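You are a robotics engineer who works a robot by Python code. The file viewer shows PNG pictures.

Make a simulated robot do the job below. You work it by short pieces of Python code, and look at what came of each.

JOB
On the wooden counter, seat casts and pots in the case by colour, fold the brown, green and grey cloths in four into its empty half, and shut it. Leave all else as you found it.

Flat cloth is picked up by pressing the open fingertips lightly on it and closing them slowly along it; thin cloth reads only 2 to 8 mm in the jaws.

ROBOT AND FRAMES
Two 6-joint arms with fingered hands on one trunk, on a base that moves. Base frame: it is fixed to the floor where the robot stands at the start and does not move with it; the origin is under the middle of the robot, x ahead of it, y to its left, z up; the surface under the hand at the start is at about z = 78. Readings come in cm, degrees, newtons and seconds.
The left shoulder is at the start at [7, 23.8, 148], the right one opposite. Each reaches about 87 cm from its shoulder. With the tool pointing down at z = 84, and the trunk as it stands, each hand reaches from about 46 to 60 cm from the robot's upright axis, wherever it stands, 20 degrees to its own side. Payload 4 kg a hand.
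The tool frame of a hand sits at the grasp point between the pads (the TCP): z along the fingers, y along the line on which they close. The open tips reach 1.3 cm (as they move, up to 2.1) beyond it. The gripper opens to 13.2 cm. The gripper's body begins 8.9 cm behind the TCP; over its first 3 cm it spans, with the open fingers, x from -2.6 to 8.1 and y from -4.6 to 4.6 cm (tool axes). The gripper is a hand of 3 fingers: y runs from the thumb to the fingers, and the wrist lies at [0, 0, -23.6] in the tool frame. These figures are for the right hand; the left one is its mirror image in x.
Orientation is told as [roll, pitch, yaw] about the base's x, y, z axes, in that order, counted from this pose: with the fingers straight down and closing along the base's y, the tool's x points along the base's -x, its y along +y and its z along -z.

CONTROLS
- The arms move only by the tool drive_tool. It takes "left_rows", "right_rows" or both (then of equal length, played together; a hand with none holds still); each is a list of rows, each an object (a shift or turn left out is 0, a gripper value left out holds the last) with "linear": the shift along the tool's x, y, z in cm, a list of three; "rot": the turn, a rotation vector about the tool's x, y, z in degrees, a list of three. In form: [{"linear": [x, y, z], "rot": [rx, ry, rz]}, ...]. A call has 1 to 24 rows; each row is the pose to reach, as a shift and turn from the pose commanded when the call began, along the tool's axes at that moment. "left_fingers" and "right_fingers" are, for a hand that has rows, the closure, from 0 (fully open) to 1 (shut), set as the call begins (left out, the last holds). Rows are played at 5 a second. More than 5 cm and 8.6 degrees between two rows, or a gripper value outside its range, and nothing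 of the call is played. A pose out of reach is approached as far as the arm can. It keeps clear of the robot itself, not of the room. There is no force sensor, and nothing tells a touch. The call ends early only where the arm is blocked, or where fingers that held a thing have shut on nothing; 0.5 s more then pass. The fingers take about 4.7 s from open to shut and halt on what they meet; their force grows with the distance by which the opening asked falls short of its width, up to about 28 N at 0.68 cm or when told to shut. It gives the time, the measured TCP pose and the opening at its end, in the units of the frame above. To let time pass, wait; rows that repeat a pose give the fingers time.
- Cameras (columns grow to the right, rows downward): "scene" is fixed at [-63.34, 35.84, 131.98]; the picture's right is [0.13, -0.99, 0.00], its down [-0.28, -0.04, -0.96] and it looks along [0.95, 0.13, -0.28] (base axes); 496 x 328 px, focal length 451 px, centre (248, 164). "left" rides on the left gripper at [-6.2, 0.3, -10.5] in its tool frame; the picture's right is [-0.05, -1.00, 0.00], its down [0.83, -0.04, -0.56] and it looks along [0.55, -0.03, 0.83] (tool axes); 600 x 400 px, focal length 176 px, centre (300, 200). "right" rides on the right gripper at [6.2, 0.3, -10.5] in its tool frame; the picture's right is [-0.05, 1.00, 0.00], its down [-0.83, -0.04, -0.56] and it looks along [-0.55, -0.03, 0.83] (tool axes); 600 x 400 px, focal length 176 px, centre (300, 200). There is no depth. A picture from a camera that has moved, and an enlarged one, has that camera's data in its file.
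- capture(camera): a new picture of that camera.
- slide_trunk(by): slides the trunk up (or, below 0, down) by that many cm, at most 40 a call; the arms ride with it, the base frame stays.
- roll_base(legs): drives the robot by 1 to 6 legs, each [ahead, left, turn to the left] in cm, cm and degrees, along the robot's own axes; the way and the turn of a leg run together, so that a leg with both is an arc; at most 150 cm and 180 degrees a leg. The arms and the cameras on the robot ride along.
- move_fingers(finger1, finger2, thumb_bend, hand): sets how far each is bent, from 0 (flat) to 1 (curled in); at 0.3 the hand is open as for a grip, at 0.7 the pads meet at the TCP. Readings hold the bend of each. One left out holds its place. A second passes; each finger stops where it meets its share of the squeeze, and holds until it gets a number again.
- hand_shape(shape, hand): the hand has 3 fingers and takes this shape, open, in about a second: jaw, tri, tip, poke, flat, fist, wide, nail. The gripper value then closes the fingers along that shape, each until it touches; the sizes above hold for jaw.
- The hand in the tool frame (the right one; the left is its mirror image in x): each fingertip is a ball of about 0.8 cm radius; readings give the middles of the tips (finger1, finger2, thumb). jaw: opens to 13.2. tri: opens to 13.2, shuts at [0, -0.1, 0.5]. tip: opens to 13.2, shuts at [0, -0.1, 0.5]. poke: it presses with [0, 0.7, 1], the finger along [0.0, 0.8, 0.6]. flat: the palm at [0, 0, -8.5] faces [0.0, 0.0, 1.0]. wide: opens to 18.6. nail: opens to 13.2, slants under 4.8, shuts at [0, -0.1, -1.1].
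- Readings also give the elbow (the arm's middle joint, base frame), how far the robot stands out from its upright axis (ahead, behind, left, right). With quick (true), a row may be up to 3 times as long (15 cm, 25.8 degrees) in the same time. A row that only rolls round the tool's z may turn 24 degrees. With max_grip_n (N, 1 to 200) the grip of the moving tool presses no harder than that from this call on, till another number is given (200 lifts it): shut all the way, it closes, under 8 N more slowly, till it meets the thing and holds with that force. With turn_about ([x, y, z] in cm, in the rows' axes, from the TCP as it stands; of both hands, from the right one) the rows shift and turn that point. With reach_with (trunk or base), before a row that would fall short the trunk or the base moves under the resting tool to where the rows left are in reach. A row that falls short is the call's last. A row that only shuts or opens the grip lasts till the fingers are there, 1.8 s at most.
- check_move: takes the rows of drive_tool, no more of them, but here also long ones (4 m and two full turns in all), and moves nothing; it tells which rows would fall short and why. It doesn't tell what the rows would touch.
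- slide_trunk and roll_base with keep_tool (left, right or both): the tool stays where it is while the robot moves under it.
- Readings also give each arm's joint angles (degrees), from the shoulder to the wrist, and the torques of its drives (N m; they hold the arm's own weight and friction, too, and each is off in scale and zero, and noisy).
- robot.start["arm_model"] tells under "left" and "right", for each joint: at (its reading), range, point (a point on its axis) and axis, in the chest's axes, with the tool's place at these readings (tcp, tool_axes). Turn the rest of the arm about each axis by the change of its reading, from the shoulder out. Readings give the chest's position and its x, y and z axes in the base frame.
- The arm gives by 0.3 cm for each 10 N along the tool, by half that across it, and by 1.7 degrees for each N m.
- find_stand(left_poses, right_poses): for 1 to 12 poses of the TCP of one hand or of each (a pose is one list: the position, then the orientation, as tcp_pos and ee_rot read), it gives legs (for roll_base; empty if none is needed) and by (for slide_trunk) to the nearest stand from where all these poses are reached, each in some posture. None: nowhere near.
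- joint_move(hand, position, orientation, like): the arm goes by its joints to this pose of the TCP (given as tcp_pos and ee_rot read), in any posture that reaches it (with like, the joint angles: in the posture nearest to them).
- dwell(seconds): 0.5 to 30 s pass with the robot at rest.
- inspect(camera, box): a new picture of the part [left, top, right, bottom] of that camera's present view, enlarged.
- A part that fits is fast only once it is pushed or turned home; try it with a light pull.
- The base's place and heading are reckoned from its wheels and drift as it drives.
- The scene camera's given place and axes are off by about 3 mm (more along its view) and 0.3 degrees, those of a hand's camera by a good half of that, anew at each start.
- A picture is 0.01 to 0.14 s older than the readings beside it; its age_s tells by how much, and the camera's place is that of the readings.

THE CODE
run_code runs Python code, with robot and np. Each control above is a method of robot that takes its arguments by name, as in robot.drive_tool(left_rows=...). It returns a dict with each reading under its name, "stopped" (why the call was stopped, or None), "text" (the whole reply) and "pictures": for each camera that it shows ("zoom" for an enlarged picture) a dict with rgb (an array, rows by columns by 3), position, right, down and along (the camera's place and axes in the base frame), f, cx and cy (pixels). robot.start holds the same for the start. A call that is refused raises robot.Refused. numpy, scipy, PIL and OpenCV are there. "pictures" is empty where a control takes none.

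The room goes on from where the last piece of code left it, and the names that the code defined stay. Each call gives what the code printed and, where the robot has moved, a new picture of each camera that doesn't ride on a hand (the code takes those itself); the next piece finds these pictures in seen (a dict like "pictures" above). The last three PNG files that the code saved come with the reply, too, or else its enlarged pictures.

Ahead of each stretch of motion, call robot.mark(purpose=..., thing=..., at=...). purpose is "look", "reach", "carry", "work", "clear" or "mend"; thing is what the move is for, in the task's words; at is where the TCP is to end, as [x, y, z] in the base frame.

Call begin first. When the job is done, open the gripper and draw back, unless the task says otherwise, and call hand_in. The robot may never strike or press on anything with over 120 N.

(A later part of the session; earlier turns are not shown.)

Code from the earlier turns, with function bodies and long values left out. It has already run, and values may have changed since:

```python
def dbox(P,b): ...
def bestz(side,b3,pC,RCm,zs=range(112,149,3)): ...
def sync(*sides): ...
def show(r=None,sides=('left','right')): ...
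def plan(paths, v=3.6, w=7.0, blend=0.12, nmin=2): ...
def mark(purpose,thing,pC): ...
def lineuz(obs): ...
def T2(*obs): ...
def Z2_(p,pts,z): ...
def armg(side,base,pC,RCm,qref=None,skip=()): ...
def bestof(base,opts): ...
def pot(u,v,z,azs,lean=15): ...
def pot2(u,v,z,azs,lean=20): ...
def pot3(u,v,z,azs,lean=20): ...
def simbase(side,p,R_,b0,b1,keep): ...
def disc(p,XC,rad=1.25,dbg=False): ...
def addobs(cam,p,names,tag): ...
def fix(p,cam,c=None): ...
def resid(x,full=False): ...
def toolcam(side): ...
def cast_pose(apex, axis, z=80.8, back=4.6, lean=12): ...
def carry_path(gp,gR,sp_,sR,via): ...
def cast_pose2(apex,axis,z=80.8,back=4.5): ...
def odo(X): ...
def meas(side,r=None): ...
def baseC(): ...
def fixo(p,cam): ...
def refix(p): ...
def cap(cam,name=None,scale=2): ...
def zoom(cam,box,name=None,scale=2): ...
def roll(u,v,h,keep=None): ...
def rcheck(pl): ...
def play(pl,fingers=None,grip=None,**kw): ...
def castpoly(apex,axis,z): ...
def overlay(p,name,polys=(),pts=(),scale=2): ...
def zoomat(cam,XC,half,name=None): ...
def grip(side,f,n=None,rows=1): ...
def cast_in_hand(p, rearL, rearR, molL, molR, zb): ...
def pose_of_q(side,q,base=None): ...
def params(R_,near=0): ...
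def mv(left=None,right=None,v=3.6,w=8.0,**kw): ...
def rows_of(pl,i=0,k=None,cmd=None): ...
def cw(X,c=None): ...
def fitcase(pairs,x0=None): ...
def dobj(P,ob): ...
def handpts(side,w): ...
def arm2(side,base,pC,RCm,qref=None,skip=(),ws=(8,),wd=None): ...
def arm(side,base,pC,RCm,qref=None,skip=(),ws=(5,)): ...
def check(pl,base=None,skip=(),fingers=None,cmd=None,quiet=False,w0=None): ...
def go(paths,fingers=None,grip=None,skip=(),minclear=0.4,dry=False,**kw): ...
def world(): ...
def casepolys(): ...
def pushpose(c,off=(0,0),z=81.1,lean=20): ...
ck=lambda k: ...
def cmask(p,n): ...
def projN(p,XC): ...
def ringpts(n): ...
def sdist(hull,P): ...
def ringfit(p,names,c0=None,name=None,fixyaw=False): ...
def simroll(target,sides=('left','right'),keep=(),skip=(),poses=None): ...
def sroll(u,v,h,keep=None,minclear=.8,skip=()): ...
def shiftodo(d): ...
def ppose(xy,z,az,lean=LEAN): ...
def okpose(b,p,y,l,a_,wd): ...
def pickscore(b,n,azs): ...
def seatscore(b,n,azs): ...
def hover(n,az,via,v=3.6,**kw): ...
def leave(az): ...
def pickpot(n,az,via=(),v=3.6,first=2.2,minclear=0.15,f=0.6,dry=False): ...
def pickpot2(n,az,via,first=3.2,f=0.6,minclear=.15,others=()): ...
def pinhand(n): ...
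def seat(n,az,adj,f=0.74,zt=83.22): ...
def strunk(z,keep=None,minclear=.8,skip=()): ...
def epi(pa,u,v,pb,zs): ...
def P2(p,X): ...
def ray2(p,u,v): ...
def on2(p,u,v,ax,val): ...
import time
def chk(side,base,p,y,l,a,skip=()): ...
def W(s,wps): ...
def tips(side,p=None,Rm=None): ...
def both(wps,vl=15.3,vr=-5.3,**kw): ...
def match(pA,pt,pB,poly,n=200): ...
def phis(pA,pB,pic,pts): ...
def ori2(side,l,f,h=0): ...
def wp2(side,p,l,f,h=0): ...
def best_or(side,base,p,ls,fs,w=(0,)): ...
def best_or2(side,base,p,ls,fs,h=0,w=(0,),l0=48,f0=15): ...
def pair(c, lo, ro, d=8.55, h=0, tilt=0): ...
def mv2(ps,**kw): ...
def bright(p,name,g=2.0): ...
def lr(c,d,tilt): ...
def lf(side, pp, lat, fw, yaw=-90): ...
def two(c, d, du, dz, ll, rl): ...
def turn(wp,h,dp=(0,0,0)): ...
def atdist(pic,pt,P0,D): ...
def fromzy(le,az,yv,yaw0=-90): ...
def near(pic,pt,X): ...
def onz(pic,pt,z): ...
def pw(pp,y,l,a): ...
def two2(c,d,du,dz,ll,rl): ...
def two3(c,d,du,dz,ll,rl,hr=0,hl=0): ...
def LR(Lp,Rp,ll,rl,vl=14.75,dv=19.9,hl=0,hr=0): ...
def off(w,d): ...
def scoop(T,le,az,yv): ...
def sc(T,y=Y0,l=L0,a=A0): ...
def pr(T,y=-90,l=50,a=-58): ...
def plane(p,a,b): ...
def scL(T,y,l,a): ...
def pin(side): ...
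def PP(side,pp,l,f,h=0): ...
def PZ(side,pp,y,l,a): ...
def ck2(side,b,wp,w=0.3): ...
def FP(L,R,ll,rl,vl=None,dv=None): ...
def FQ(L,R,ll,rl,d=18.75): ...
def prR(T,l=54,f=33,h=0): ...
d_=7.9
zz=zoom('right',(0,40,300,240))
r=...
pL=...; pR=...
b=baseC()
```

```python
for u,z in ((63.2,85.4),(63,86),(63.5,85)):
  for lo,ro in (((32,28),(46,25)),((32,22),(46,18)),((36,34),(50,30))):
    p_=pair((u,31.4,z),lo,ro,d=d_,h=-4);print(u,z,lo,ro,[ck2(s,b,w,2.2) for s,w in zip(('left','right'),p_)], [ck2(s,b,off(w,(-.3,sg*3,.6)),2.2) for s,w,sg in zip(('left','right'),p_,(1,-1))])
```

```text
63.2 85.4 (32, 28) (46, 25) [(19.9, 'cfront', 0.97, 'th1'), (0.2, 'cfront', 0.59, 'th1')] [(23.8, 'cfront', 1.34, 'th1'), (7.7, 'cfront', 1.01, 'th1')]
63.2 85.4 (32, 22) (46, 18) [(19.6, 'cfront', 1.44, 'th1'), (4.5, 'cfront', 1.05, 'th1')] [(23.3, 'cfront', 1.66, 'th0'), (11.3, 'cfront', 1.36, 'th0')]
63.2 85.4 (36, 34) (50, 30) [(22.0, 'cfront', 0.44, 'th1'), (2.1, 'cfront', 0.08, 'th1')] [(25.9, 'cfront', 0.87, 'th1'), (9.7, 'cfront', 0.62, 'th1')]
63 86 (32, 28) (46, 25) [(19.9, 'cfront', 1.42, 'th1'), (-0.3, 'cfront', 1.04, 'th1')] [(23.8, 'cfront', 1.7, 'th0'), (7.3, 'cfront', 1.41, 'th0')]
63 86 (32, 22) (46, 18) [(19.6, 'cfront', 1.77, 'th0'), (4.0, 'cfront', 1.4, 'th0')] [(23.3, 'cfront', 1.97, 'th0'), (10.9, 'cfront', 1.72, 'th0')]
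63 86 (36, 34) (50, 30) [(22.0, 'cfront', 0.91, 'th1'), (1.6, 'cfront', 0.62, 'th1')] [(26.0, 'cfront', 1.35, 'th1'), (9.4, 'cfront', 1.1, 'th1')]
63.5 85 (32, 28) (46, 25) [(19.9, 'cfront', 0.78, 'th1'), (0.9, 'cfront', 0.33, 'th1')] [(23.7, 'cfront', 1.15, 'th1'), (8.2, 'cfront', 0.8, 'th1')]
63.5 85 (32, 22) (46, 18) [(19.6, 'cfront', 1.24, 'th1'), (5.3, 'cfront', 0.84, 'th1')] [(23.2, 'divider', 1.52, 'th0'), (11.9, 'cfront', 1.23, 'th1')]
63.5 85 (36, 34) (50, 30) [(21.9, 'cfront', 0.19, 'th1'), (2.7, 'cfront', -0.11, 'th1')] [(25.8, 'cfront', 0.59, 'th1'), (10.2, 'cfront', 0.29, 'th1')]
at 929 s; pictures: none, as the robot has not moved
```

```python
pf=pair((63.2,31.4,85.4),(34,24),(48,20),d=d_,h=-4)
r=mv2([pair((65.2,31.45,85.7),(32,25),(43,21),d=d_,h=-4),pf],v=0.8)
if r:
    time.sleep(0.3)
    pL=cap('left');bright(pL,'/tmp/L.png',1.8);pR=cap('right');bright(pR,'/tmp/R.png',2.0)
    print(pin('left'),pin('right'))
```

```text
left 7 rows; [('cfront', 1.78, 'th1', 7)] margin (19.0, 1, array([ 44.,  -4.,   0.,  56.,  31., -82., -15.])) dq 3 end [ 37.  -2.   0.  67.  36. -87. -14.]
right 7 rows; [('cfront', 1.33, 'th1', 7)] margin (3.6, 1, array([ 34., -12.,   0.,  70.,  22., -76.,   8.])) dq 4 end [ 26.  -9.   0.  78.  36. -77.   4.]
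t 930.9 stopped None base [ -0.5  20.6   7.1 122.7]
  left [63.14 35.62 85.96] z [ 0.3  -0.58 -0.76] y [ 0.91 -0.06  0.41] w 0.0 q [36.6, -2.7, 0.0, 68.2, 35.4, -87.9, -13.1] err [-0.17 -0.04  0.14]
  right [62.72 27.   85.75] z [ 0.28  0.73 -0.63] y [ 0.94 -0.06  0.35] w 0.0 q [26.2, -8.6, 0.0, 78.4, 35.7, -77.4, 4.5] err [-0.05 -0.06  0.  ]
[63.36 35.35 85.62] [62.74 27.34 85.4 ]
at 931 s; pictures: scene, L.png, R.png
```

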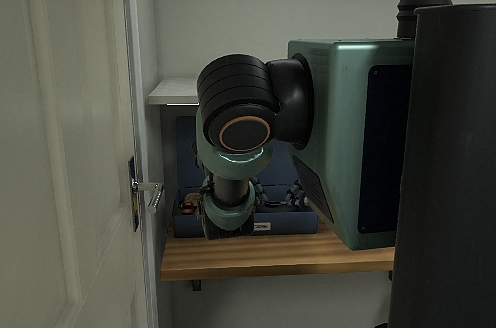

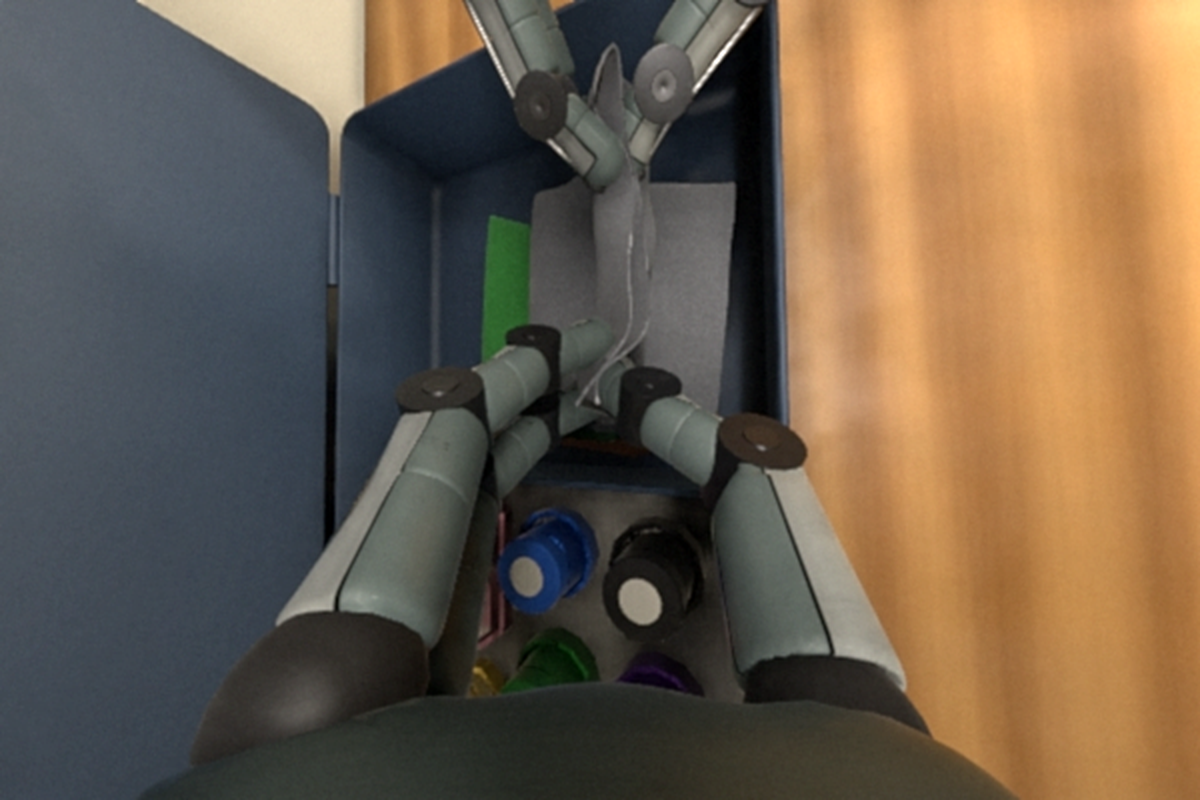

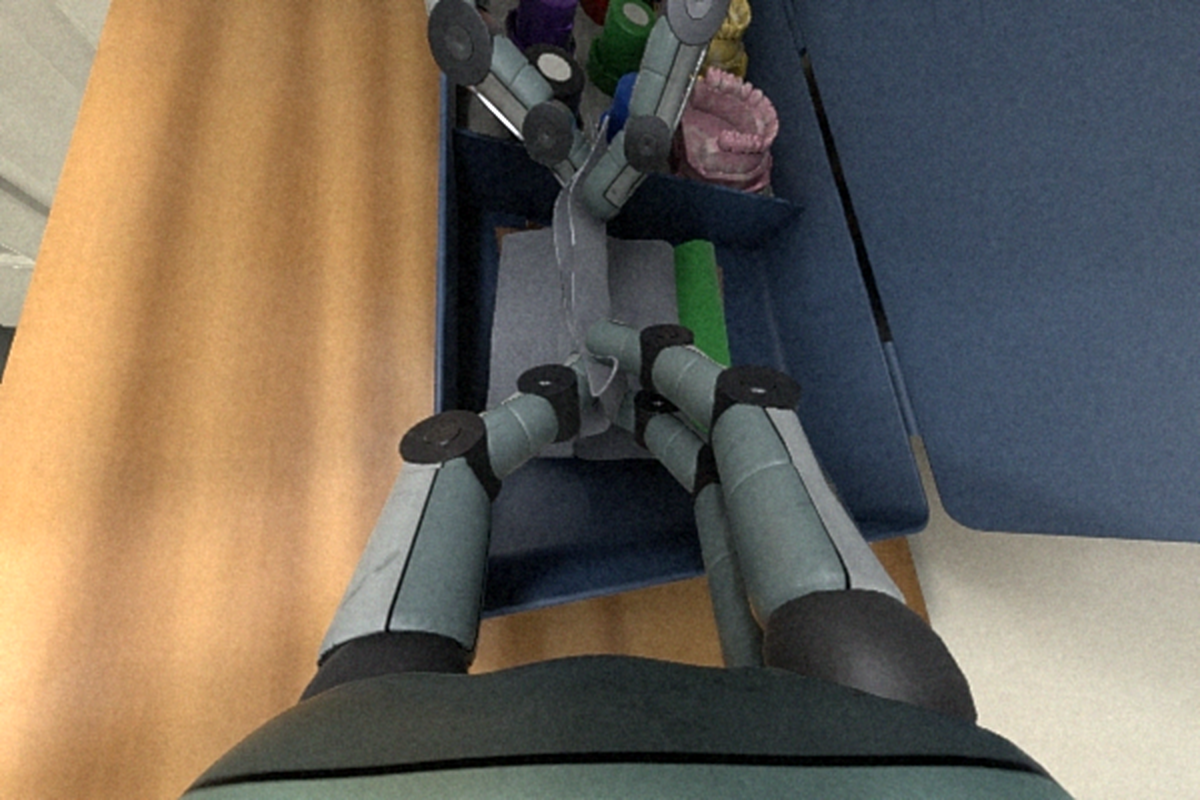

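```python
zz=zoom('left',(225,60,420,190));bright(zz,'/tmp/zz.png',2.3)
zy=zoom('right',(220,100,415,240));bright(zy,'/tmp/zy.png',2.6)
print('foldR',T2((pL,535,195),(pR,655,457)),[on2(pL,533,200,2,z).round(1) for z in (80.5,81.5,82.5)])
print('foldL',[on2(pR,672,247,2,z).round(1) for z in (80.5,81.5,82.5)])
print('tailR',on2(pL,735,183,2,79.5).round(1),'tailL',on2(pR,503,235,2,79.2).round(1))
print('greenfold',on2(pR,712,243,2,80.3).round(1),on2(pL,490,217,2,80.3).round(1))
print('bend',T2((pL,647,185),(pR,573,457)))
```

```text
foldR (array([68.18, 24.79, 80.45]), [0.79, 0.79]) [array([69.2, 24.9, 80.5]), array([68.6, 25.6, 81.5]), array([67.9, 26.4, 82.5])]
foldL [array([70.4, 37.3, 80.5]), array([69.7, 36.5, 81.5]), array([69. , 35.6, 82.5])]
tailR [58.8 26.2 79.5] tailL [60.4 37.7 79.2]
greenfold [73.6 38.2 80.3] [72.4 25.  80.3]
bend (array([63.15, 25.07, 79.43]), [0.15, 0.15])
at 931 s; pictures: zz.png, zy.png
```

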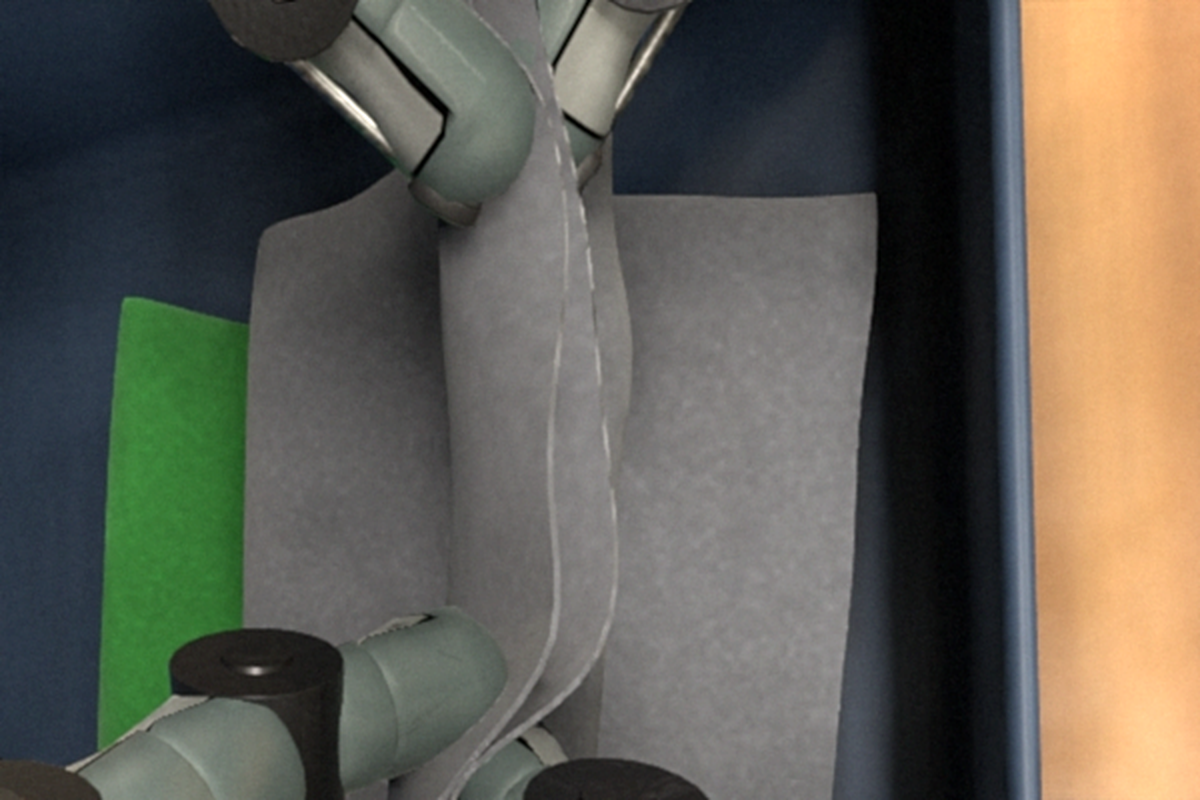

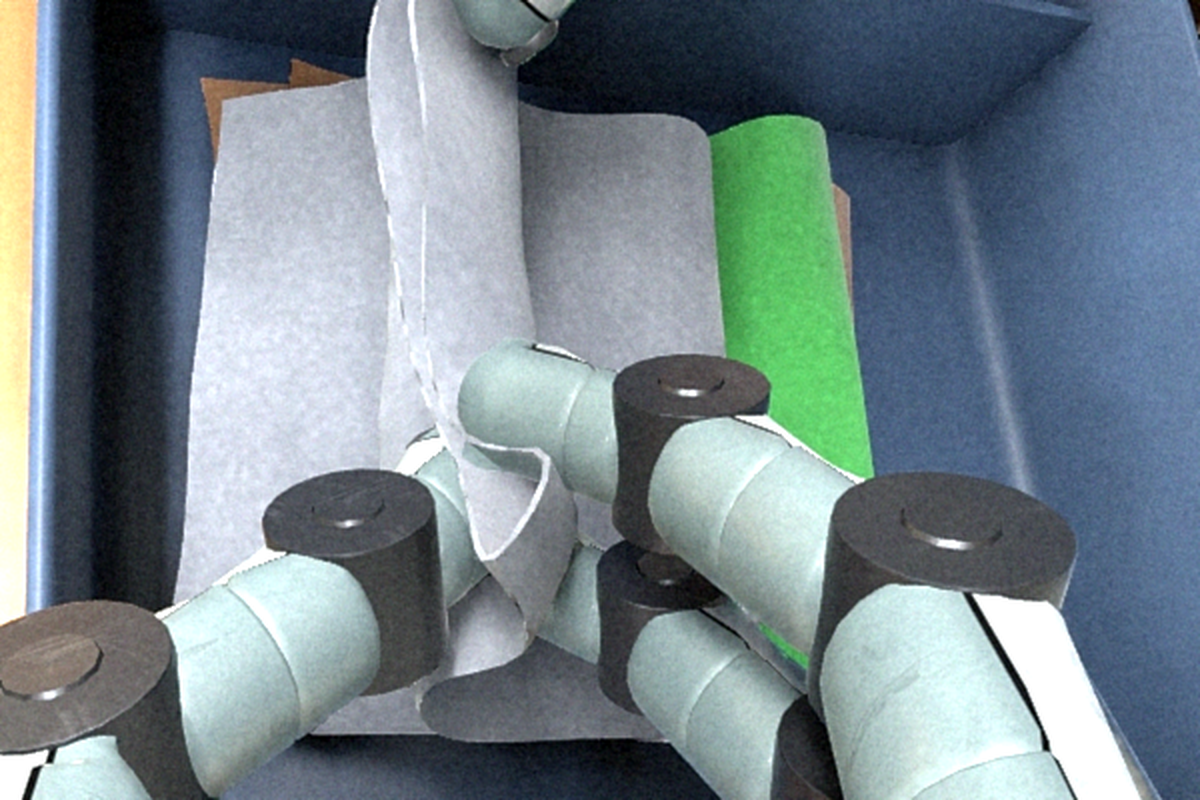

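```python
mark('mend','grey cloth',(67.8,31.4,86))
ps=[pair((66.5,31.3,88.8),(35,28),(46,24),d=d_,h=-4),pair((71.5,31.1,92.3),(37,36),(44,30),d=d_,h=-3),pair((76.8,31.0,93.0),(35,45),(38,38),d=d_,h=-2)]
r=mv2(ps,v=1.8)
if r:
    time.sleep(0.4)
    pR=cap('right');bright(pR,'/tmp/R.png',2.0);pL=cap('left');bright(pL,'/tmp/L.png',1.8)
```

```text
left 11 rows; [('lid', 2.08, 'f0', 11), ('cfront', 2.23, 'th1', 1), ('handle', 2.98, 'elbow', 7)] margin (14.1, 11, array([ 57.,  -3.,   0.,  36.,  45., -62., -32.])) dq 6 end [ 57.  -3.   0.  36.  45. -62. -32.]
right 11 rows; [('cfront', 1.79, 'th1', 1), ('lid', 2.21, 'f0', 11)] margin (5.5, 1, array([ 27.,  -9.,   0.,  77.,  35., -77.,   4.])) dq 4 end [ 48.  -9.   0.  55.  27. -62.  -4.]
t 933.6 stopped None base [ -0.4  20.6   7.1 122.7]
  left [76.6  35.21 93.46] z [ 0.56 -0.59 -0.58] y [ 0.71 -0.03  0.71] w 0.0 q [56.1, -3.2, 0.0, 39.4, 43.7, -63.0, -30.9] err [-0.03 -0.07  0.14]
  right [76.4  26.69 93.4 ] z [ 0.5   0.6  -0.62] y [ 0.79 -0.03  0.61] w 0.0 q [47.3, -8.5, 0.0, 56.7, 26.9, -63.4, -3.4] err [ 0.02 -0.03  0.06]
at 934 s; pictures: scene, R.png, L.png
```

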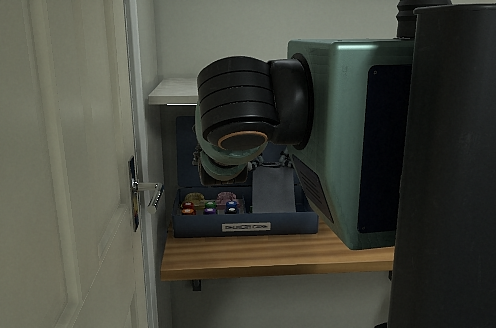

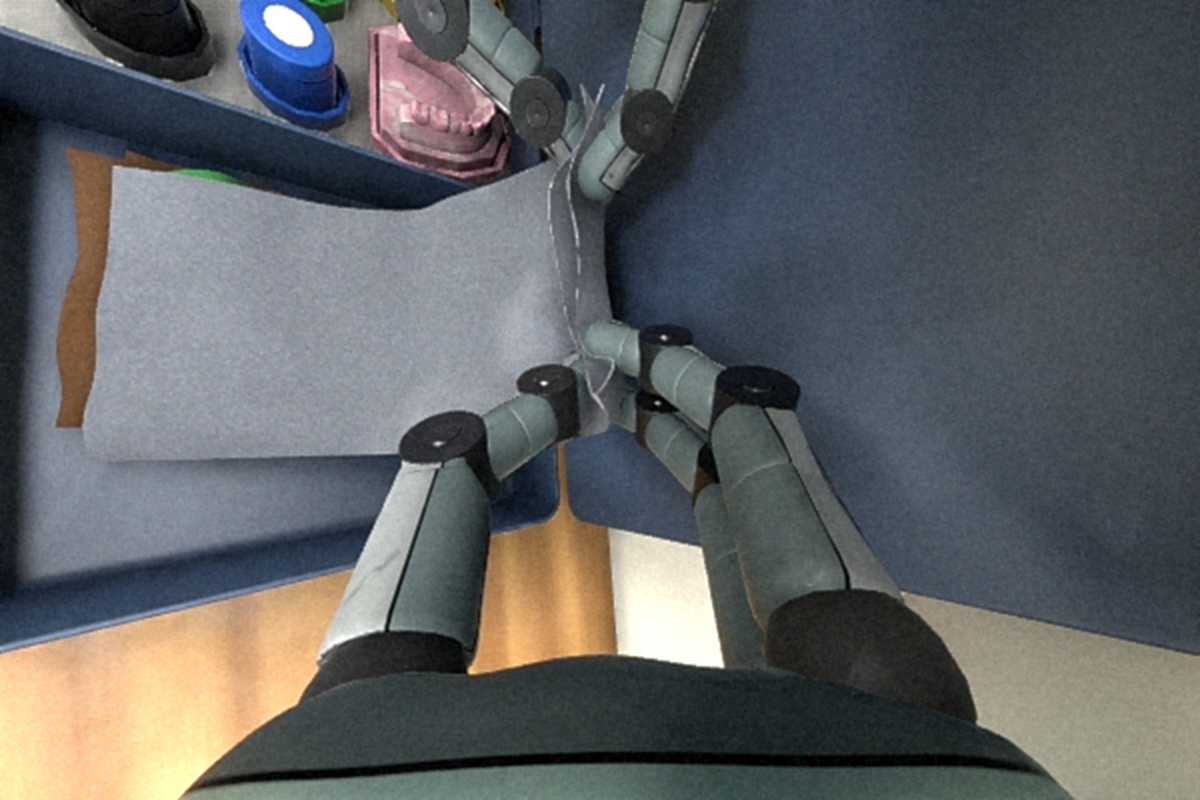

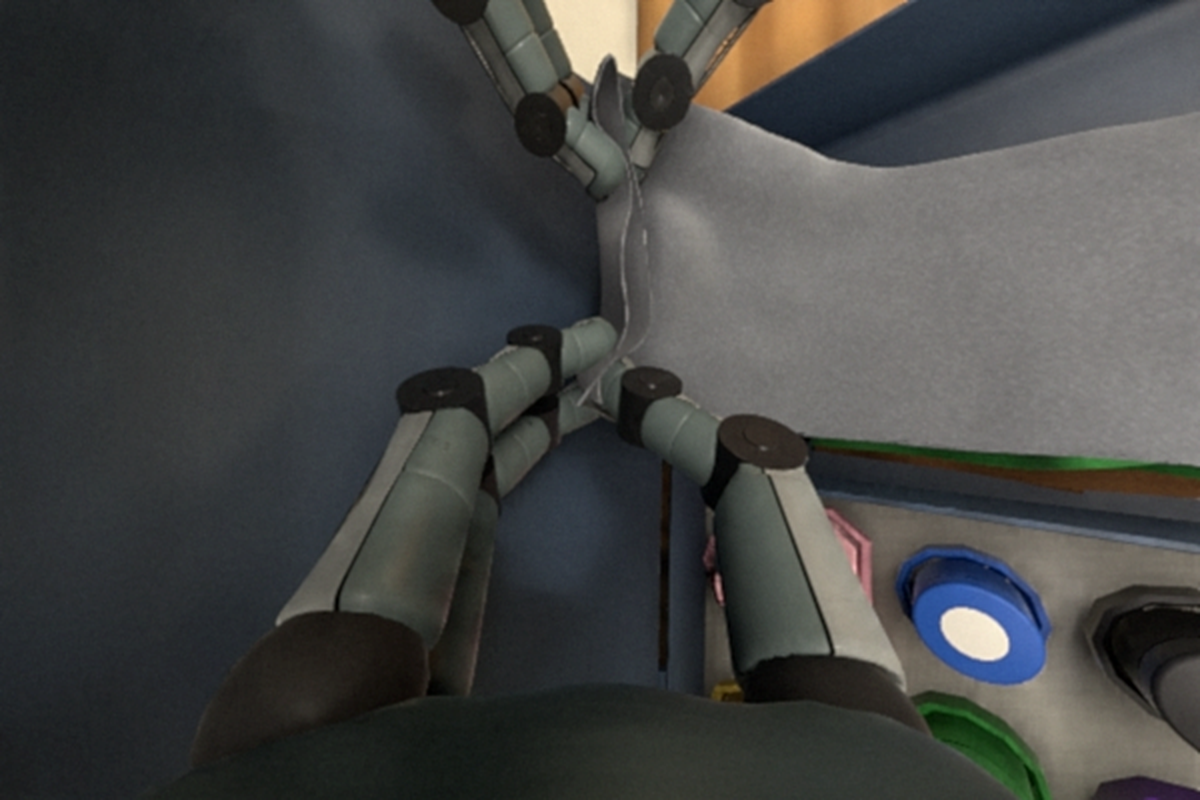

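```python
print([on2(pR,*p,2,80).round(1) for p in [(112,166),(97,300),(85,450)]])
mark('work','grey cloth',(65.8,31.4,83))
ps=[pair((77,31.0,94.3),(37,46),(40,40),d=d_,h=-2),pair((74.3,31.1,92.8),(35,45),(42,39),d=d_,h=-2),pair((72.1,31.2,89.8),(33,40),(44,34),d=d_,h=-3),pair((70.3,31.3,87.3),(31,32),(42,27),d=d_,h=-3),pair((68.7,31.4,85.6),(30,25),(40,21),d=d_,h=-3)]
r=mv2(ps,v=1.1)
if r:
    time.sleep(0.4)
    pR=cap('right');bright(pR,'/tmp/R.png',2.0);pL=cap('left');bright(pL,'/tmp/L.png',1.8)
    print(pin('left'),pin('right'))
```

```text
[array([61.8, 37.6, 80. ]), array([61.5, 31.8, 80. ]), array([61.2, 25.7, 80. ])]
left 14 rows; [('lid', 2.08, 'f0', 1)] margin (14.3, 1, array([ 58.,  -3.,   0.,  36.,  46., -62., -33.])) dq 6 end [ 47.  -4.   0.  50.  31. -79. -15.]
right 14 rows; [('lid', 2.21, 'f0', 1)] margin (10.6, 14, array([ 38., -10.,   0.,  63.,  28., -74.,   5.])) dq 4 end [ 38. -10.   0.  63.  28. -74.   5.]
t 937.1 stopped None base [ -0.5  20.6   7.1 122.7]
  left [68.62 35.56 86.15] z [ 0.34 -0.52 -0.79] y [ 0.9  -0.05  0.42] w 0.0 q [47.0, -4.6, 0.0, 51.7, 30.1, -79.6, -14.7] err [-0.1  -0.07  0.12]
  right [68.3  27.08 86.  ] z [ 0.31  0.63 -0.71] y [ 0.93 -0.05  0.36] w 0.0 q [37.7, -9.2, 0.0, 63.7, 28.3, -74.2, 4.9] err [-0.02 -0.03  0.01]
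[68.83 35.29 85.82] [68.34 27.37 85.61]
at 937 s; pictures: scene, R.png, L.png
```

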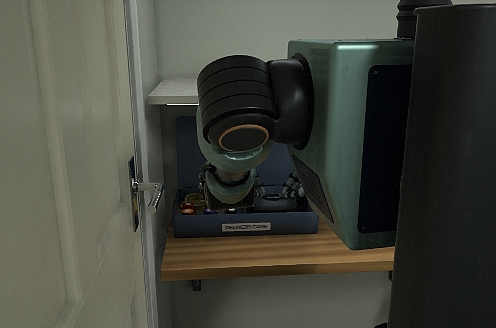

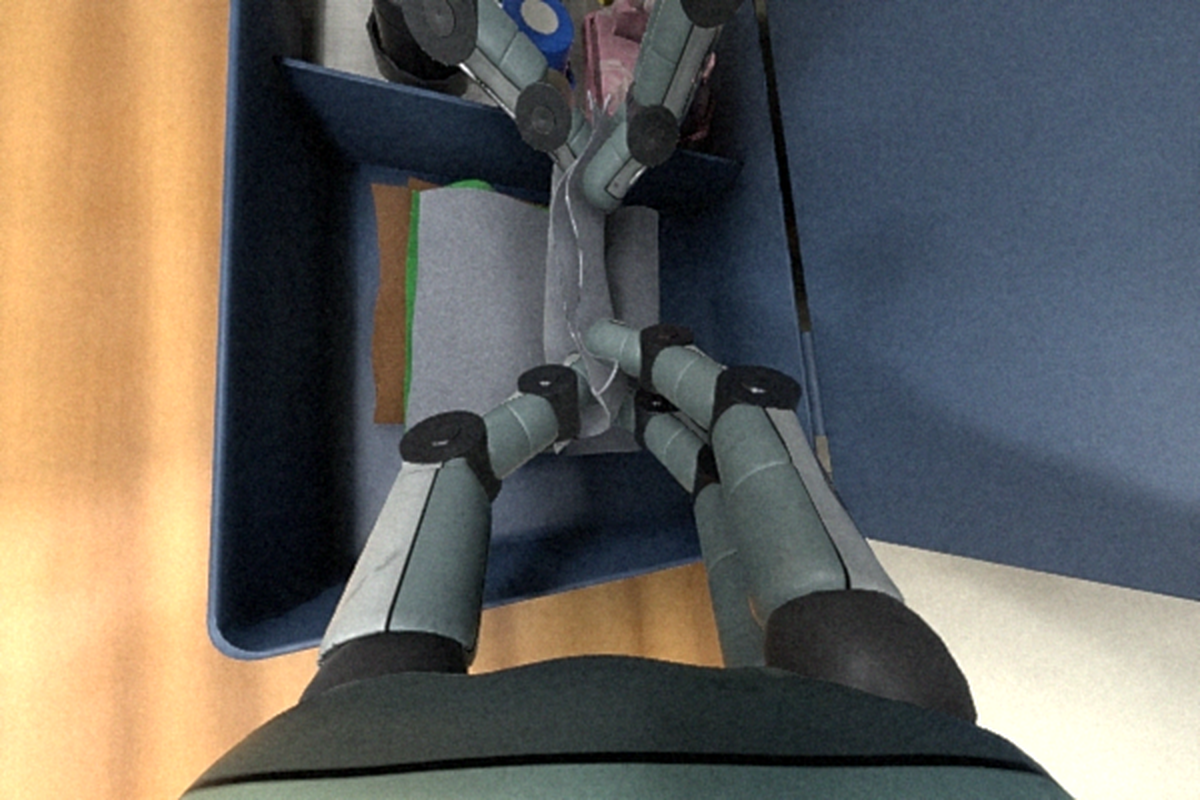

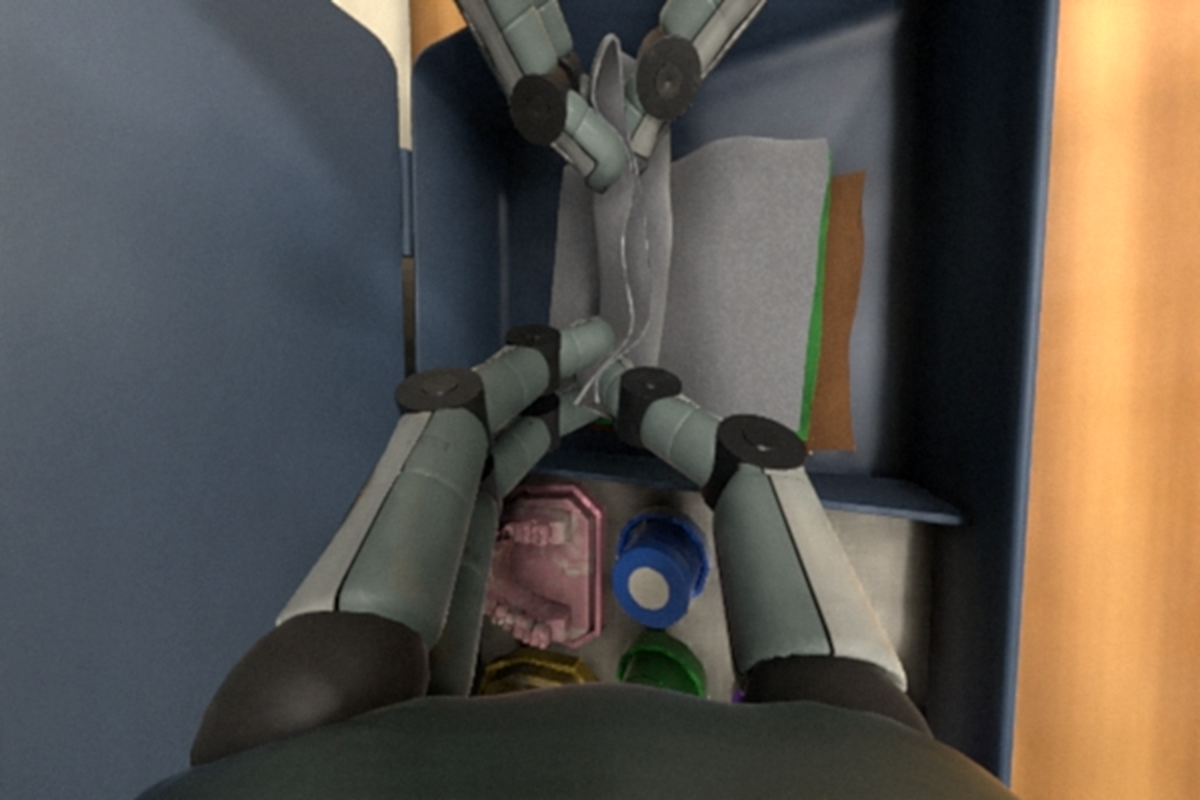

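```python
import inspect as _insp
pR=cap('right');pL=cap('left');bright(pR,'r.png',1.5);bright(pL,'l.png',1.5)
pS=cap('scene','s.png')
show()
print(pin('left'),pin('right'))
for z in (80.5,81.5): print(z,on2(pR,420,192,2,z),on2(pL,826,139,2,z),on2(pR,658,210,2,z+.7),on2(pL,563,167,2,z+.7))
```

```text
t 937.1 stopped None base [ -0.5  20.6   7.1 122.7]
  left [68.62 35.56 86.15] z [ 0.34 -0.52 -0.79] y [ 0.9  -0.05  0.42] w 0.0 q [47.0, -4.6, 0.0, 51.7, 30.1, -79.6, -14.7] err [-0.1  -0.07  0.12]
  right [68.3  27.08 86.  ] z [ 0.31  0.63 -0.71] y [ 0.93 -0.05  0.36] w 0.0 q [37.7, -9.2, 0.0, 63.7, 28.3, -74.2, 4.9] err [-0.02 -0.03  0.01]
[68.83 35.29 85.82] [68.34 27.37 85.61]
80.5 [62.48 37.19 80.5 ] [61.42 26.25 80.5 ] [74.56 37.52 81.2 ] [72.76 24.94 81.2 ]
81.5 [62.59 36.48 81.5 ] [61.57 26.82 81.5 ] [73.92 36.76 82.2 ] [72.21 25.62 82.2 ]
at 937 s; pictures: r.png, l.png, s.png
```

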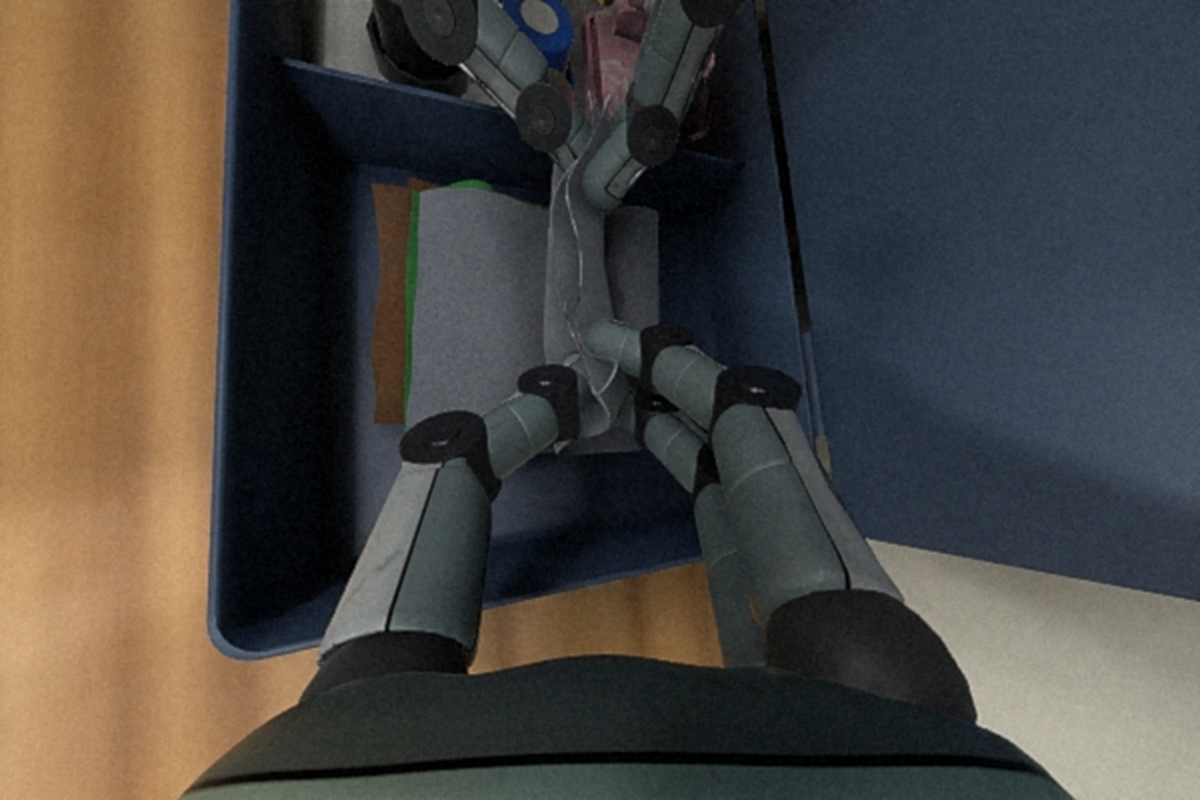

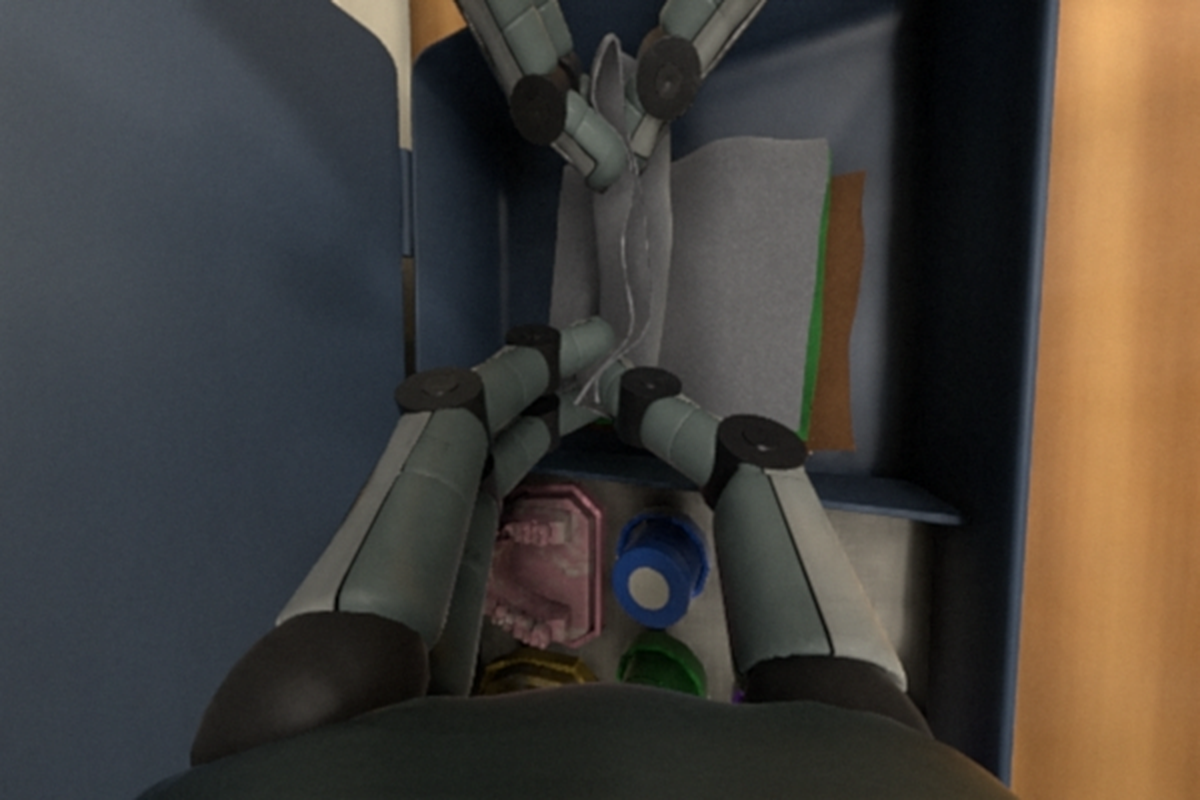

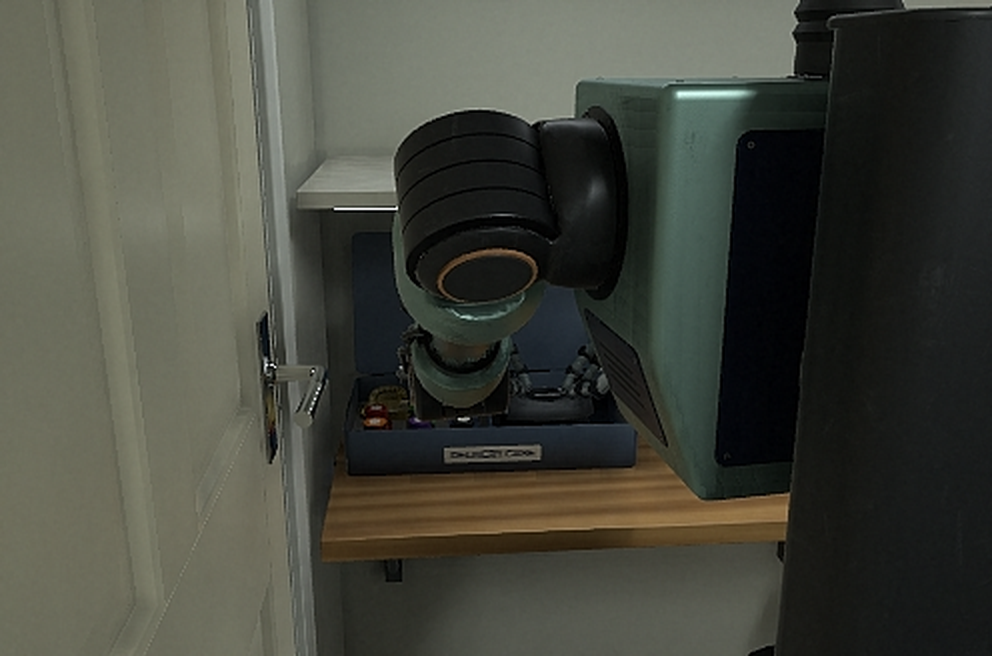

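```python
ps=[pair((67.7,31.4,84.3),(29,20),(39.5,16.5),d=d_,h=-3),pair((66.2,31.5,82.9),(28,16),(39,13),d=d_,h=-3)]
for p in ps:
    print(ck2('left',baseC(),p[0]),ck2('right',baseC(),p[1]))
r=mv2(ps,dry=True)
```

```text
(18.3, 'divider', 2.73, 'f0') (11.4, 'cright', 3.26, 'th2')
(18.0, 'divider', 2.0, 'f0') (10.2, 'cfront', 1.94, 'th2')
left 3 rows; [('divider', 1.98, 'f0', 3), ('cfront', 2.34, 'th2', 3), ('insert', 2.9, 'f0', 3)] margin (18.0, 3, array([ 49.,  -5.,   0.,  46.,  27., -83., -11.])) dq 5 end [ 49.  -5.   0.  46.  27. -83. -11.]
right 3 rows; [('cfront', 2.0, 'th2', 3), ('cright', 2.45, 'f1', 3)] margin (10.2, 3, array([ 38., -10.,   0.,  60.,  28., -77.,   9.])) dq 3 end [ 38. -10.   0.  60.  28. -77.   9.]
at 937 s; pictures: scene
```

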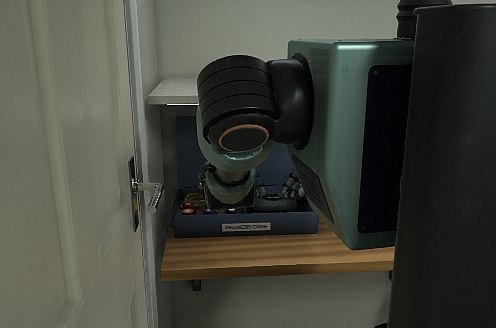

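```python
mark('work','grey cloth',(66.2,31.5,82.9))
r=mv2(ps,v=1.3)
show()
pR=cap('right');pL=cap('left');bright(pR,'r.png',1.5);bright(pL,'l.png',1.5)
```

```text
left 4 rows; [('divider', 1.98, 'f0', 4), ('cfront', 2.34, 'th2', 4), ('insert', 2.9, 'f0', 4)] margin (18.0, 4, array([ 49.,  -5.,   0.,  46.,  27., -83., -11.])) dq 5 end [ 49.  -5.   0.  46.  27. -83. -11.]
right 4 rows; [('cfront', 2.0, 'th2', 4), ('cright', 2.45, 'f1', 4)] margin (10.2, 4, array([ 38., -10.,   0.,  60.,  28., -77.,   9.])) dq 3 end [ 38. -10.   0.  60.  28. -77.   9.]
t 938.3 stopped None base [ -0.5  20.6   7.1 122.7]
  left [66.12 35.66 83.44] z [ 0.22 -0.48 -0.85] y [ 0.96 -0.05  0.28] w 0.0 q [47.8, -5.3, 0.0, 48.0, 26.0, -84.0, -10.8] err [-0.17 -0.05  0.07]
  right [65.85 27.23 83.32] z [ 0.2   0.62 -0.76] y [ 0.97 -0.05  0.22] w 0.0 q [37.4, -9.5, 0.0, 61.2, 27.9, -78.0, 8.8] err [-0.03  0.01  0.  ]
t 938.3 stopped None base [ -0.5  20.6   7.1 122.7]
  left [66.12 35.66 83.44] z [ 0.22 -0.48 -0.85] y [ 0.96 -0.05  0.28] w 0.0 q [47.8, -5.3, 0.0, 48.0, 26.0, -84.0, -10.8] err [-0.17 -0.05  0.07]
  right [65.85 27.23 83.32] z [ 0.2   0.62 -0.76] y [ 0.97 -0.05  0.22] w 0.0 q [37.4, -9.5, 0.0, 61.2, 27.9, -78.0, 8.8] err [-0.03  0.01  0.  ]
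at 938 s; pictures: scene, r.png, l.png
```

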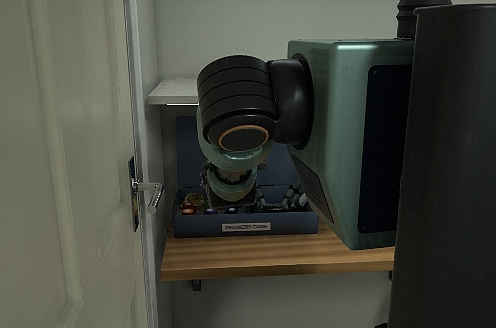

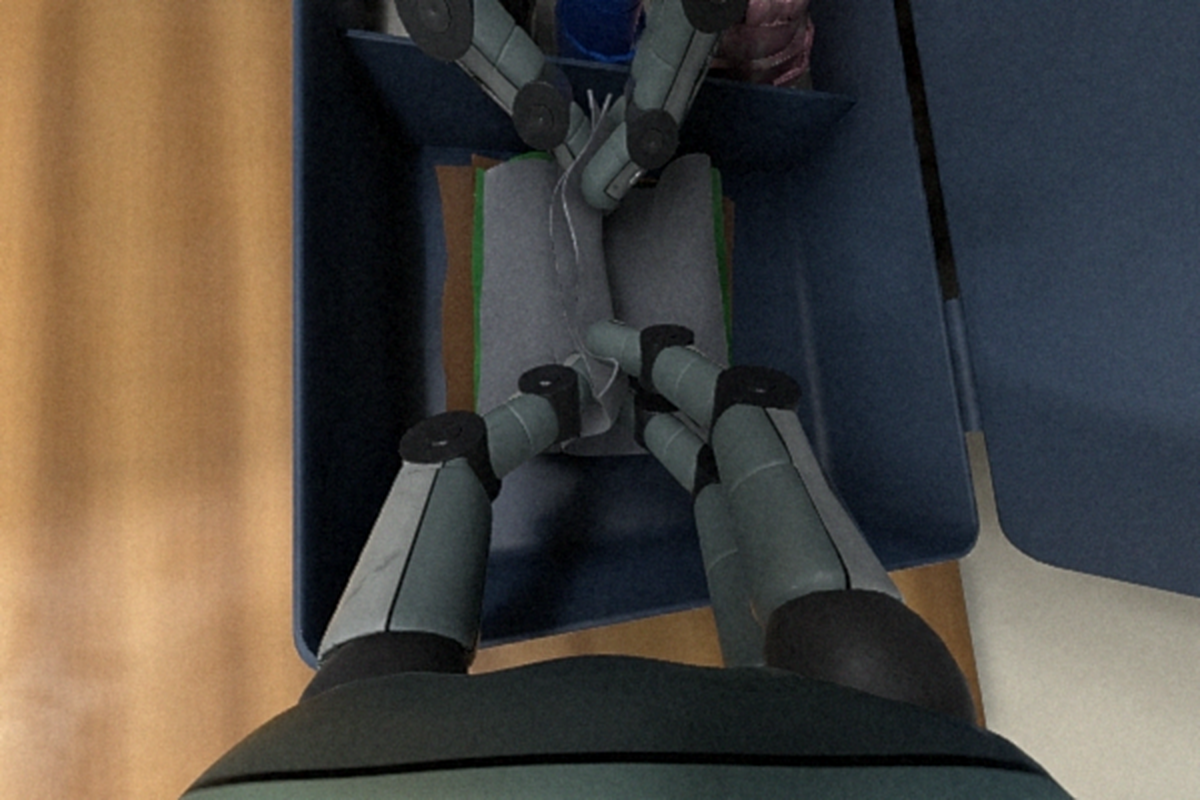

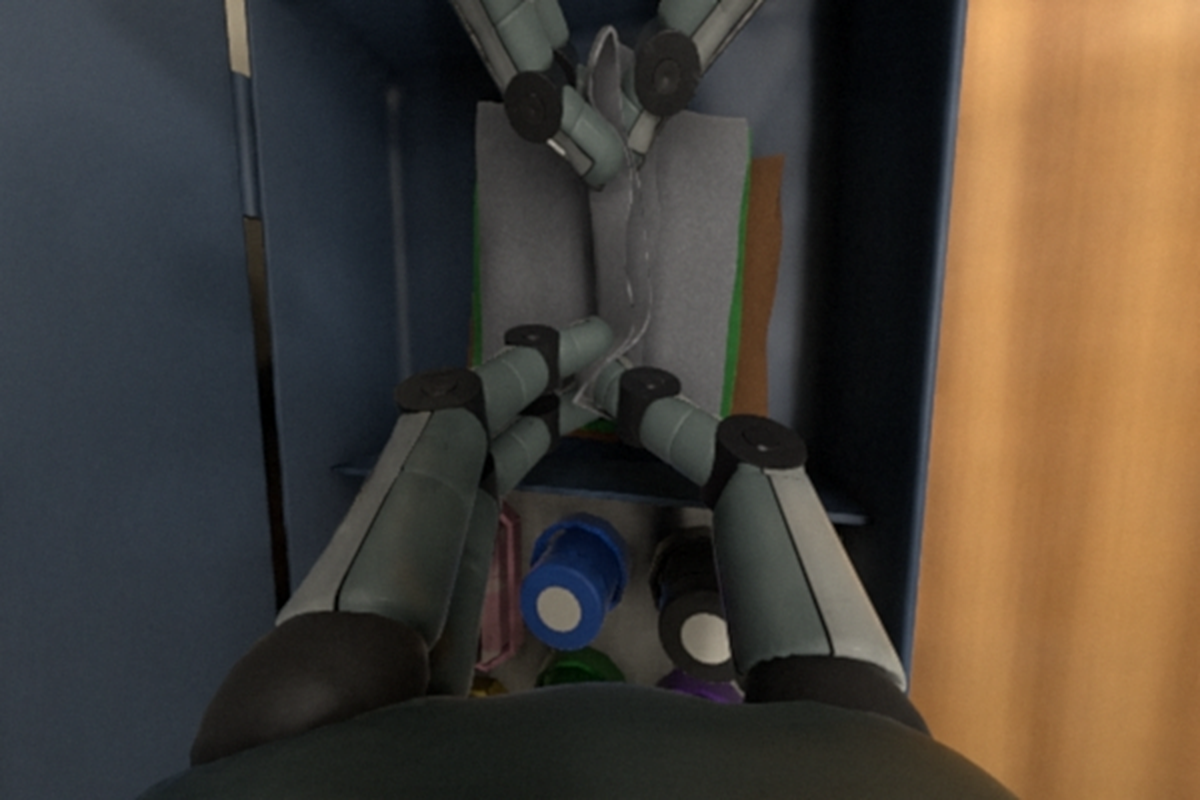

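```python
for z in (80.5,81.5,82.5): print(z,'tail',on2(pR,485,170,2,z),on2(pL,747,119,2,z),on2(pR,478,400,2,z),on2(pL,722,410,2,z),'\n   fold',on2(pR,710,156,2,z),on2(pL,477,103,2,z),on2(pR,727,360,2,z),on2(pL,481,360,2,z))
zr=zoom('right',(220,30,380,240),'zr.png',1);zl=zoom('left',(220,0,380,230),'zl.png',1)
bright(zr,'zr.png',1.6);bright(zl,'zl.png',1.6)
```

```text
80.5 tail [62.46 37.04 80.5 ] [61.36 26.42 80.5 ] [61.61 27.24 80.5 ] [61.98 36.99 80.5 ] 
   fold [73.11 38.46 80.5 ] [72.32 23.85 80.5 ] [72.67 28.31 80.5 ] [72.59 34.9  80.5 ]
81.5 tail [62.53 36.26 81.5 ] [61.48 27.03 81.5 ] [61.74 27.13 81.5 ] [62.06 36.88 81.5 ] 
   fold [72.45 37.58 81.5 ] [71.69 24.65 81.5 ] [72.05 28.13 81.5 ] [71.93 34.94 81.5 ]
82.5 tail [62.6  35.47 82.5 ] [61.6  27.65 82.5 ] [61.87 27.01 82.5 ] [62.14 36.77 82.5 ] 
   fold [71.8 36.7 82.5] [71.05 25.44 82.5 ] [71.42 27.94 82.5 ] [71.28 34.97 82.5 ]
at 938 s; pictures: zr.png, zl.png
```

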